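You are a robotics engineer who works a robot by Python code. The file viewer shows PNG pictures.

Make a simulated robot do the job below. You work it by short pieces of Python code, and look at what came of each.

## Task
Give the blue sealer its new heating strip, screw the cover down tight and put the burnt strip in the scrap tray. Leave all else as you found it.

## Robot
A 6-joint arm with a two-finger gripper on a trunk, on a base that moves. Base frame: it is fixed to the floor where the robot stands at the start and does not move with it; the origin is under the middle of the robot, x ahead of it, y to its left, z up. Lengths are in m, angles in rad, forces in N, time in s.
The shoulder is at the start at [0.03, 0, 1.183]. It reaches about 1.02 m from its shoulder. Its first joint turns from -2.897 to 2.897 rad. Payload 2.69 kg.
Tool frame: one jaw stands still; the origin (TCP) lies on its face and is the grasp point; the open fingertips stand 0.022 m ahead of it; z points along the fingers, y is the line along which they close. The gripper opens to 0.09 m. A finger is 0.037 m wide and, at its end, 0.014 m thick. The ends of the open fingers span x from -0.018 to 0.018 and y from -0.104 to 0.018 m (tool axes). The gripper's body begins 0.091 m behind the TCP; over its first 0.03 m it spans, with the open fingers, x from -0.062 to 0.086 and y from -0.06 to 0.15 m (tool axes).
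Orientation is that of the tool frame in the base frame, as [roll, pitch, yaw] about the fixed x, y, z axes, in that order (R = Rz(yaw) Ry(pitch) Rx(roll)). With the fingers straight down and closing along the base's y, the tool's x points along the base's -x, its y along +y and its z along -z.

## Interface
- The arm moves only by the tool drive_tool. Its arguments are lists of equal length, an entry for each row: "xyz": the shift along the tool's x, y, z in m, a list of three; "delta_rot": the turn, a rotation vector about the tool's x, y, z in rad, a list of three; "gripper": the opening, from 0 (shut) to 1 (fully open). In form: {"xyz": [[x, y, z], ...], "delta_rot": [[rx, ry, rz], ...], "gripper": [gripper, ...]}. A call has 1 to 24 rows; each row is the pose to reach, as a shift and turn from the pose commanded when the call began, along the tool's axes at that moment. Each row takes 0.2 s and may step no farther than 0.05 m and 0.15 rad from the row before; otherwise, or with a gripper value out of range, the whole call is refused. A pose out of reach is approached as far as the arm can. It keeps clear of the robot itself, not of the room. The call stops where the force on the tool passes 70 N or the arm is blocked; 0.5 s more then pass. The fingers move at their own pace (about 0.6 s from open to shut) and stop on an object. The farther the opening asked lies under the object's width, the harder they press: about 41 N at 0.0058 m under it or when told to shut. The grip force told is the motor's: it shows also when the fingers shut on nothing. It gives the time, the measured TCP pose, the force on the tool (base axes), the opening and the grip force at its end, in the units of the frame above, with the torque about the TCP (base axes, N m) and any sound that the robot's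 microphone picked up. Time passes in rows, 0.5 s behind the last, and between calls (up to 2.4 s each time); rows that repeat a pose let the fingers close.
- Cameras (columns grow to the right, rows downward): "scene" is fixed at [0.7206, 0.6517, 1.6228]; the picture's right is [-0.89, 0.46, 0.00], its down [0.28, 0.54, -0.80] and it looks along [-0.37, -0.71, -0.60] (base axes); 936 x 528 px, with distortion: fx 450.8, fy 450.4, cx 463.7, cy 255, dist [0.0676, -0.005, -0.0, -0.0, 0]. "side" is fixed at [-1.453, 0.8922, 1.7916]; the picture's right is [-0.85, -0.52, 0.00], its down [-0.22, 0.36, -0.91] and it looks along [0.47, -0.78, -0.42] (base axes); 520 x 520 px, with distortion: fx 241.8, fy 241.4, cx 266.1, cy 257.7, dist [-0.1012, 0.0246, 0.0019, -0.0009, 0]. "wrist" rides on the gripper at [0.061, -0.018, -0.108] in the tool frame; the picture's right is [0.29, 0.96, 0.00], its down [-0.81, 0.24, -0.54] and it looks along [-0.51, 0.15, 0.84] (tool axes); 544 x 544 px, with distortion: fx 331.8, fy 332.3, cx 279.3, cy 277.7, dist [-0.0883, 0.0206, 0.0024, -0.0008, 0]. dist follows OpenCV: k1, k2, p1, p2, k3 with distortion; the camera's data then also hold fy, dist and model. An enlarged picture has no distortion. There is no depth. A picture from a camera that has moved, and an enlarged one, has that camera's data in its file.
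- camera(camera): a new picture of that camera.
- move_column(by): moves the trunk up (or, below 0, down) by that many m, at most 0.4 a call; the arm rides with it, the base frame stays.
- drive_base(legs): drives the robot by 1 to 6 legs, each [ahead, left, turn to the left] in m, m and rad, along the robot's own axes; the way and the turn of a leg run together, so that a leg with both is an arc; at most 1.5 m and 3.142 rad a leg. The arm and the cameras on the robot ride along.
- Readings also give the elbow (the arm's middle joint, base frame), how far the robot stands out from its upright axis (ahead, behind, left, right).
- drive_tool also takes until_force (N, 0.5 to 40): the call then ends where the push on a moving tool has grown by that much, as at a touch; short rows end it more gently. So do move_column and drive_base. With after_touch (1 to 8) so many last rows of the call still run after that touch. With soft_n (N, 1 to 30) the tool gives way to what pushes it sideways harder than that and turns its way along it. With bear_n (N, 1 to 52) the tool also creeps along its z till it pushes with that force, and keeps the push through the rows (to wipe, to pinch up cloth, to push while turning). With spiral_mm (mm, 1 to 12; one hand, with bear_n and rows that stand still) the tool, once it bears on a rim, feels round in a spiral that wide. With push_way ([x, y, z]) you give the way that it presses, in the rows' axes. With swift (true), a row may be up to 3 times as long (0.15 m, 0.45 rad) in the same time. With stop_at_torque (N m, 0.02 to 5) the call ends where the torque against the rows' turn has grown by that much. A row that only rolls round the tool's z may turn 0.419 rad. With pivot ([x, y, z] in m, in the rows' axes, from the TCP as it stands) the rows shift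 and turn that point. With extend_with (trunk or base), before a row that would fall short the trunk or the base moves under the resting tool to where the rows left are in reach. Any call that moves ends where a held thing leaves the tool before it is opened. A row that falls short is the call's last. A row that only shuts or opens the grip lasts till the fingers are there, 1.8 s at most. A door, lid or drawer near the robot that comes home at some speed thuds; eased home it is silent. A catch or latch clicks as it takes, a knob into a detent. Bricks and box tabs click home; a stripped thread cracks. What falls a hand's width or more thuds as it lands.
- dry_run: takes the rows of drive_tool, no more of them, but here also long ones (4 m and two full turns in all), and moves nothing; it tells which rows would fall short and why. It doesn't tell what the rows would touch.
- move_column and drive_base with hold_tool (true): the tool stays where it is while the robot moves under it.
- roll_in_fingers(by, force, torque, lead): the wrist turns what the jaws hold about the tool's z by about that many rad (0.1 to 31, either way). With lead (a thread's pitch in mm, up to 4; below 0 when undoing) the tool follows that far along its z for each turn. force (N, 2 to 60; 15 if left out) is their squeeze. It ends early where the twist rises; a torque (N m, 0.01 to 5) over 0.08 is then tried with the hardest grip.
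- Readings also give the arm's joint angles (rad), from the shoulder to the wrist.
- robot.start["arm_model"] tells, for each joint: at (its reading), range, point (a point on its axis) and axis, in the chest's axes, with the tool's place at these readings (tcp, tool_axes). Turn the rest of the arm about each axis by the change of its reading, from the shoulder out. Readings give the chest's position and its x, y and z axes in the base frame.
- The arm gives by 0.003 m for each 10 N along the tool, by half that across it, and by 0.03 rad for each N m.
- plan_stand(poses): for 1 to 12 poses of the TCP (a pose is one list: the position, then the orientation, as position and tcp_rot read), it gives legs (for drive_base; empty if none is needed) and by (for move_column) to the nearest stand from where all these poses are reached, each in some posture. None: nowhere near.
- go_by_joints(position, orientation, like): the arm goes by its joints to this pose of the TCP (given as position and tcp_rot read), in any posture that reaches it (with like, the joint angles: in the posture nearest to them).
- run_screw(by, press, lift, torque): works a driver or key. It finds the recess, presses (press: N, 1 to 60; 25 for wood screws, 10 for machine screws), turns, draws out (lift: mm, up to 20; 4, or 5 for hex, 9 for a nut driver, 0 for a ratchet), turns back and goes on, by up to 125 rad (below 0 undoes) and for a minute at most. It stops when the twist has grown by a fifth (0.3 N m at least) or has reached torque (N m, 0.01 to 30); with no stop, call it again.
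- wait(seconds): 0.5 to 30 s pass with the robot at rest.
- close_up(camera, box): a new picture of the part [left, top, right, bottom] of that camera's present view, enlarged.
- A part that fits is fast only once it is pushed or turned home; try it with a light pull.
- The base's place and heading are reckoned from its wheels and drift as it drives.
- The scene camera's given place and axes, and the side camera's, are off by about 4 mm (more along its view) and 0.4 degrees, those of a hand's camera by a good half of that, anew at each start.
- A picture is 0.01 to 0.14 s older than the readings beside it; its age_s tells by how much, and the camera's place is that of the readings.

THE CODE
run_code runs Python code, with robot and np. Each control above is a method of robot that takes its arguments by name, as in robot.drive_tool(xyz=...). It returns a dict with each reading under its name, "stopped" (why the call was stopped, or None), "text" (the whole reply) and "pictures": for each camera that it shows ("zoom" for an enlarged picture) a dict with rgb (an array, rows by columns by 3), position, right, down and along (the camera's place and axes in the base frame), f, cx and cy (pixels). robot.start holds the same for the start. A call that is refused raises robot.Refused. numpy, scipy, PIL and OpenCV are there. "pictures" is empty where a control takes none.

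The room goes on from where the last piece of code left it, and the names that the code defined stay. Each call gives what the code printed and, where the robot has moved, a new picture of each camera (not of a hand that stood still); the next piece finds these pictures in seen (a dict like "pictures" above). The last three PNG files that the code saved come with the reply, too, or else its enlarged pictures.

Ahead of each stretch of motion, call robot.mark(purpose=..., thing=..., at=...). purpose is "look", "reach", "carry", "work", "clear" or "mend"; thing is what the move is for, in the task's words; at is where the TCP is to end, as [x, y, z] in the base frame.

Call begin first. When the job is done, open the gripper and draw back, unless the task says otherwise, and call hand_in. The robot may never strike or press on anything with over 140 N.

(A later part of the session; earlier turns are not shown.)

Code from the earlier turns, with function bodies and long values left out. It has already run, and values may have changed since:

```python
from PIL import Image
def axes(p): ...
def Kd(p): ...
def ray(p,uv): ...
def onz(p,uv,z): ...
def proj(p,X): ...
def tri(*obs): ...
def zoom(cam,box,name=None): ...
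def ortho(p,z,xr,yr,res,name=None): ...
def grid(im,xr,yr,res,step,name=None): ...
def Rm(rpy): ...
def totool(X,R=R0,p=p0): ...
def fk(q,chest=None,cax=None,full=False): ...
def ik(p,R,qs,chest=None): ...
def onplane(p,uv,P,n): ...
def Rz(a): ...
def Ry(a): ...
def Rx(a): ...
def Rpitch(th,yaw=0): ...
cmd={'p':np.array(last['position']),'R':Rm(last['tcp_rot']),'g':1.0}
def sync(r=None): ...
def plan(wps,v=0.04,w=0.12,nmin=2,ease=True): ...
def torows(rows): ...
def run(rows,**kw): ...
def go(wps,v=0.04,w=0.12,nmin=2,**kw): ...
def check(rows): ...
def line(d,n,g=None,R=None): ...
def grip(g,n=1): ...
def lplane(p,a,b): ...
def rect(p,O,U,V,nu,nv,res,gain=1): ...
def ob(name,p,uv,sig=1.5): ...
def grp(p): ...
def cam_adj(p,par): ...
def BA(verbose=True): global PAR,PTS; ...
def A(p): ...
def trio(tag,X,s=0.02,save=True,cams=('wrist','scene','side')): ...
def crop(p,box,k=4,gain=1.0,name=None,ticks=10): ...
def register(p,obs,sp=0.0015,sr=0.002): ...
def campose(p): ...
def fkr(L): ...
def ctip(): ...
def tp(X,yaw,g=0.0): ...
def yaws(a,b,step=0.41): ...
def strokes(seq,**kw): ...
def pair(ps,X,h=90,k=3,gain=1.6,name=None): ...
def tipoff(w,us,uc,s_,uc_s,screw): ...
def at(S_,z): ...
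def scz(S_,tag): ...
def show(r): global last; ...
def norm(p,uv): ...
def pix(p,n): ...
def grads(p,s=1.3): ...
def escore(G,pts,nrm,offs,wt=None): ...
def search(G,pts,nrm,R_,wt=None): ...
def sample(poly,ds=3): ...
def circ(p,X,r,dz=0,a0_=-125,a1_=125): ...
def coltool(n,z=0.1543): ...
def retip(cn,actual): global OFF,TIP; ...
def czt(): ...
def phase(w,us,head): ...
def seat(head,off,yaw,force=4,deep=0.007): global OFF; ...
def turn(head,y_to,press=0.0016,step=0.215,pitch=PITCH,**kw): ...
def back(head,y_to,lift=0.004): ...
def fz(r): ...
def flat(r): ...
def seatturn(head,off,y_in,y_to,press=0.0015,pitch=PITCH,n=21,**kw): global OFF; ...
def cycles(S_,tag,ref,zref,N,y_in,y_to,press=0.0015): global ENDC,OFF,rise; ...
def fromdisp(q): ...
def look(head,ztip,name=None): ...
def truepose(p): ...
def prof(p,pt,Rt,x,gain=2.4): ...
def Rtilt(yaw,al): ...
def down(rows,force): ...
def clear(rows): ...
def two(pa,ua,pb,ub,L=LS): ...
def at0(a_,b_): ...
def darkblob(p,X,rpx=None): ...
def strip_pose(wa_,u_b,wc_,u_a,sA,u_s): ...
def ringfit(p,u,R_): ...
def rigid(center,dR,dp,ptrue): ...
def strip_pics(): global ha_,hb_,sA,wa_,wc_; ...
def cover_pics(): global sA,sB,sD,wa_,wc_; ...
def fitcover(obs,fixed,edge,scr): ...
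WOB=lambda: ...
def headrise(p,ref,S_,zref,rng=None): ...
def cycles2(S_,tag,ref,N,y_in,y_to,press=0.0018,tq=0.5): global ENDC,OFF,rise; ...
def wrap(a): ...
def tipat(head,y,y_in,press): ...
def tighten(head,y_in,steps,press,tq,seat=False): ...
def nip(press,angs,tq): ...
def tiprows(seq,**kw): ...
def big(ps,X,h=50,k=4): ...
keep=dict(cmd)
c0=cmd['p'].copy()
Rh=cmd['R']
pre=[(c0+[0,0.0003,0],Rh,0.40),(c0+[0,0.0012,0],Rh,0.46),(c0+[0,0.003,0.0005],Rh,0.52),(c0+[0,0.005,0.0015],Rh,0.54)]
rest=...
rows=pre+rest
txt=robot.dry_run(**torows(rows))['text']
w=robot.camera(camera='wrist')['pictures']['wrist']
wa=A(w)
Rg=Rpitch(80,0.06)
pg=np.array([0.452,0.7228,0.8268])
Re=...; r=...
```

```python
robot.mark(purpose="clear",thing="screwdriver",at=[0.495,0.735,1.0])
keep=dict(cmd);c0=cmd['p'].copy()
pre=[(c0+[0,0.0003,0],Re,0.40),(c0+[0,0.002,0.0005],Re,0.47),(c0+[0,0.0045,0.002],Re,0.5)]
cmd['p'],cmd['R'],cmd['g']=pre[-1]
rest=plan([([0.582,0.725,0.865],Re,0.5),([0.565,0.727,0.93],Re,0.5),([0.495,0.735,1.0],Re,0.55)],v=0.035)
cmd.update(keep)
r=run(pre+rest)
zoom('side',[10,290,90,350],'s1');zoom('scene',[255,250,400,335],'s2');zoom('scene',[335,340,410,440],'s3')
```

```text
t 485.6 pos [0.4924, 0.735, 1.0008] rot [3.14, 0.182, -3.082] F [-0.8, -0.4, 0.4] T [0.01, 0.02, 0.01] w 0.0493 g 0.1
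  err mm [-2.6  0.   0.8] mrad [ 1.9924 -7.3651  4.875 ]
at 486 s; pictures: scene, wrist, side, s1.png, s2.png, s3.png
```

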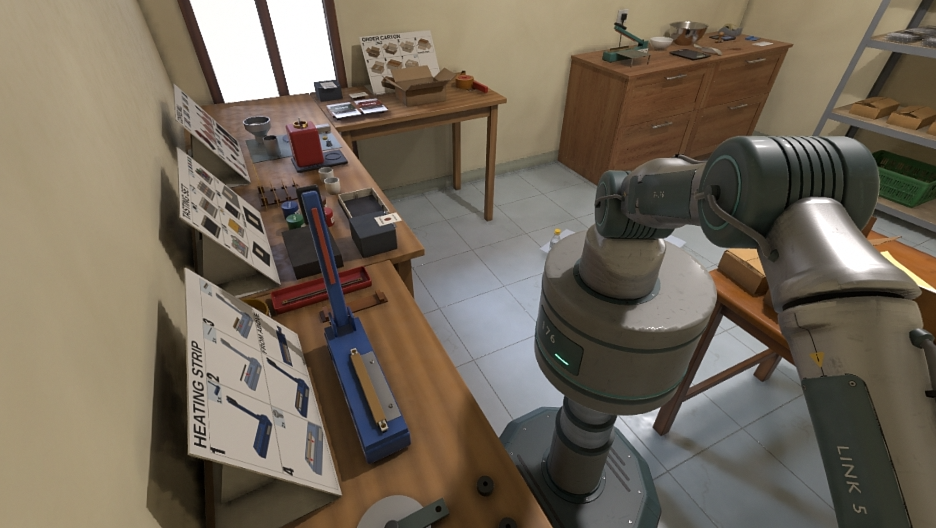

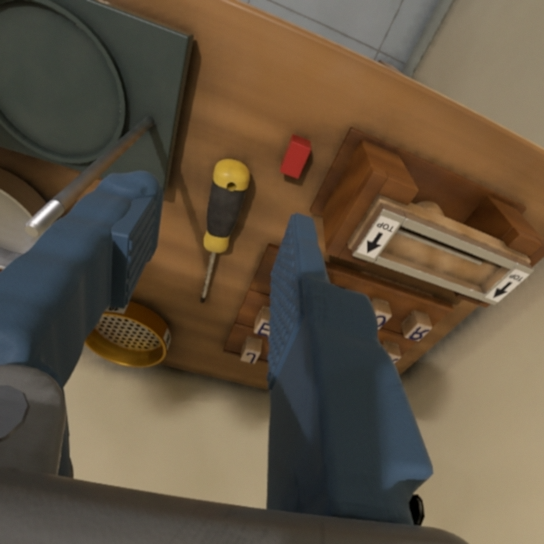

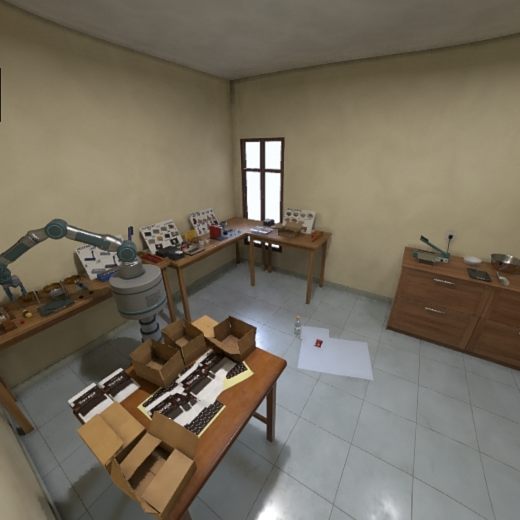

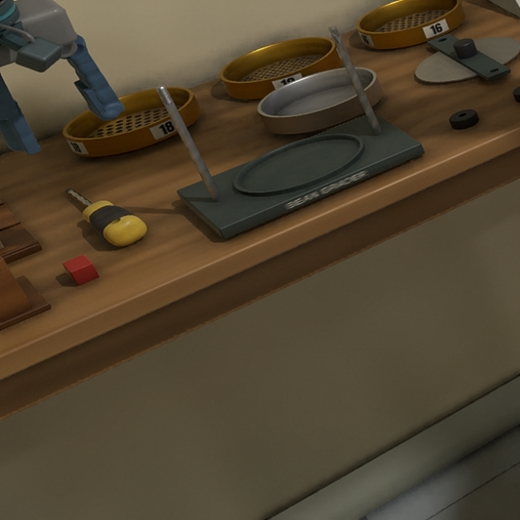

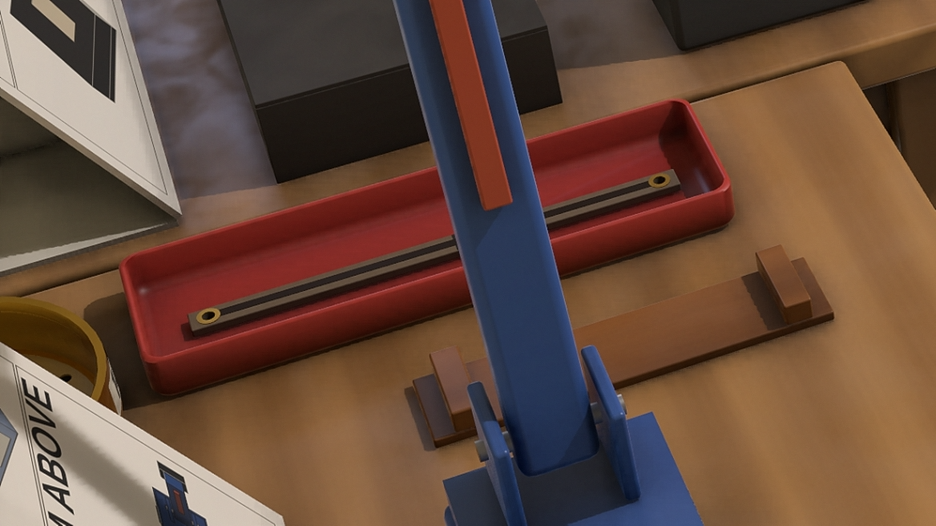

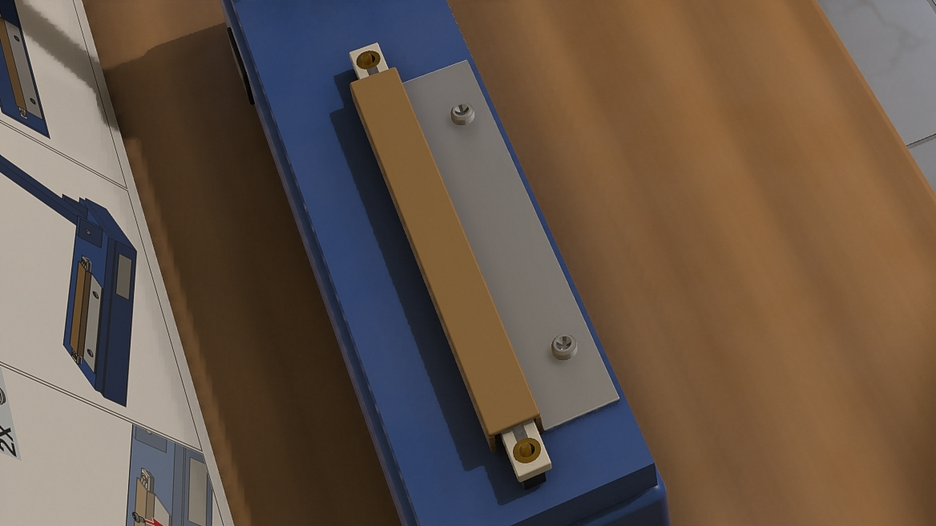

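```python
w=robot.camera(camera='wrist')['pictures']['wrist'];wa=A(w)
print('tip',onz(wa,np.array([202.,302.]),0.803),'butt',onz(wa,np.array([233.,159.]),0.816))
out=[]
for c in ('scene','side'):
    a=robot.start['pictures'][c]['rgb'].astype(float);b=robot.camera(camera=c)['pictures'][c]['rgb'].astype(float)
    b2=b*np.median((a+5)/(b+5),axis=(0,1));d=np.clip(np.abs(a-b2)*4,0,255)
    Image.fromarray(np.vstack([a,d]).astype(np.uint8) if c=='scene' else np.hstack([a,d]).astype(np.uint8)).save('s1.png' if c=='scene' else 's2.png')
```

```text
tip [0.7545 0.7096 0.803 ] butt [0.5443 0.6995 0.816 ]
at 486 s; pictures: s1.png, s2.png
```

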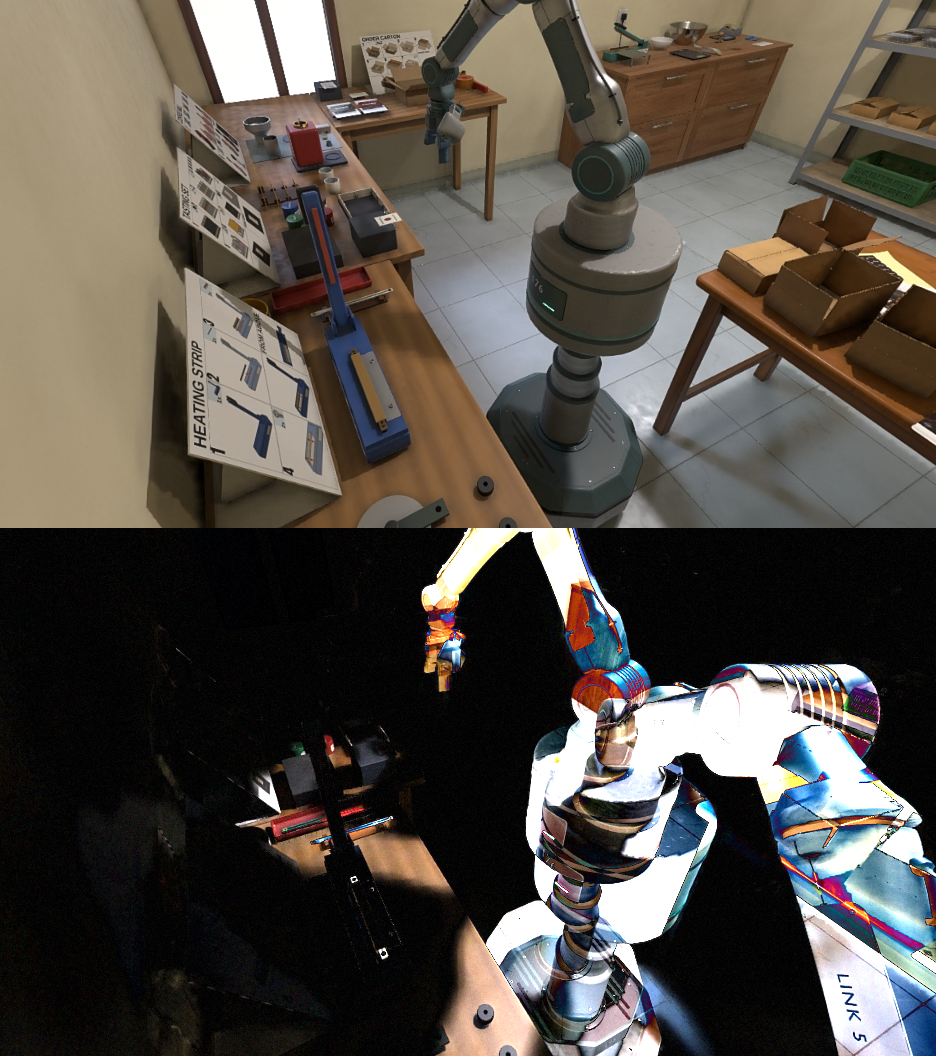

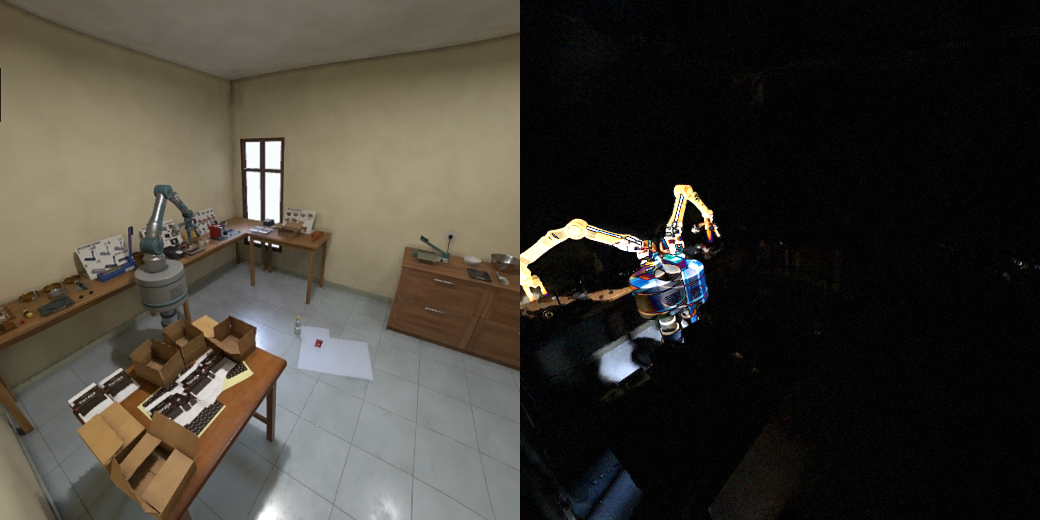

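Request:
hand_in()

```text
Handed in.
```

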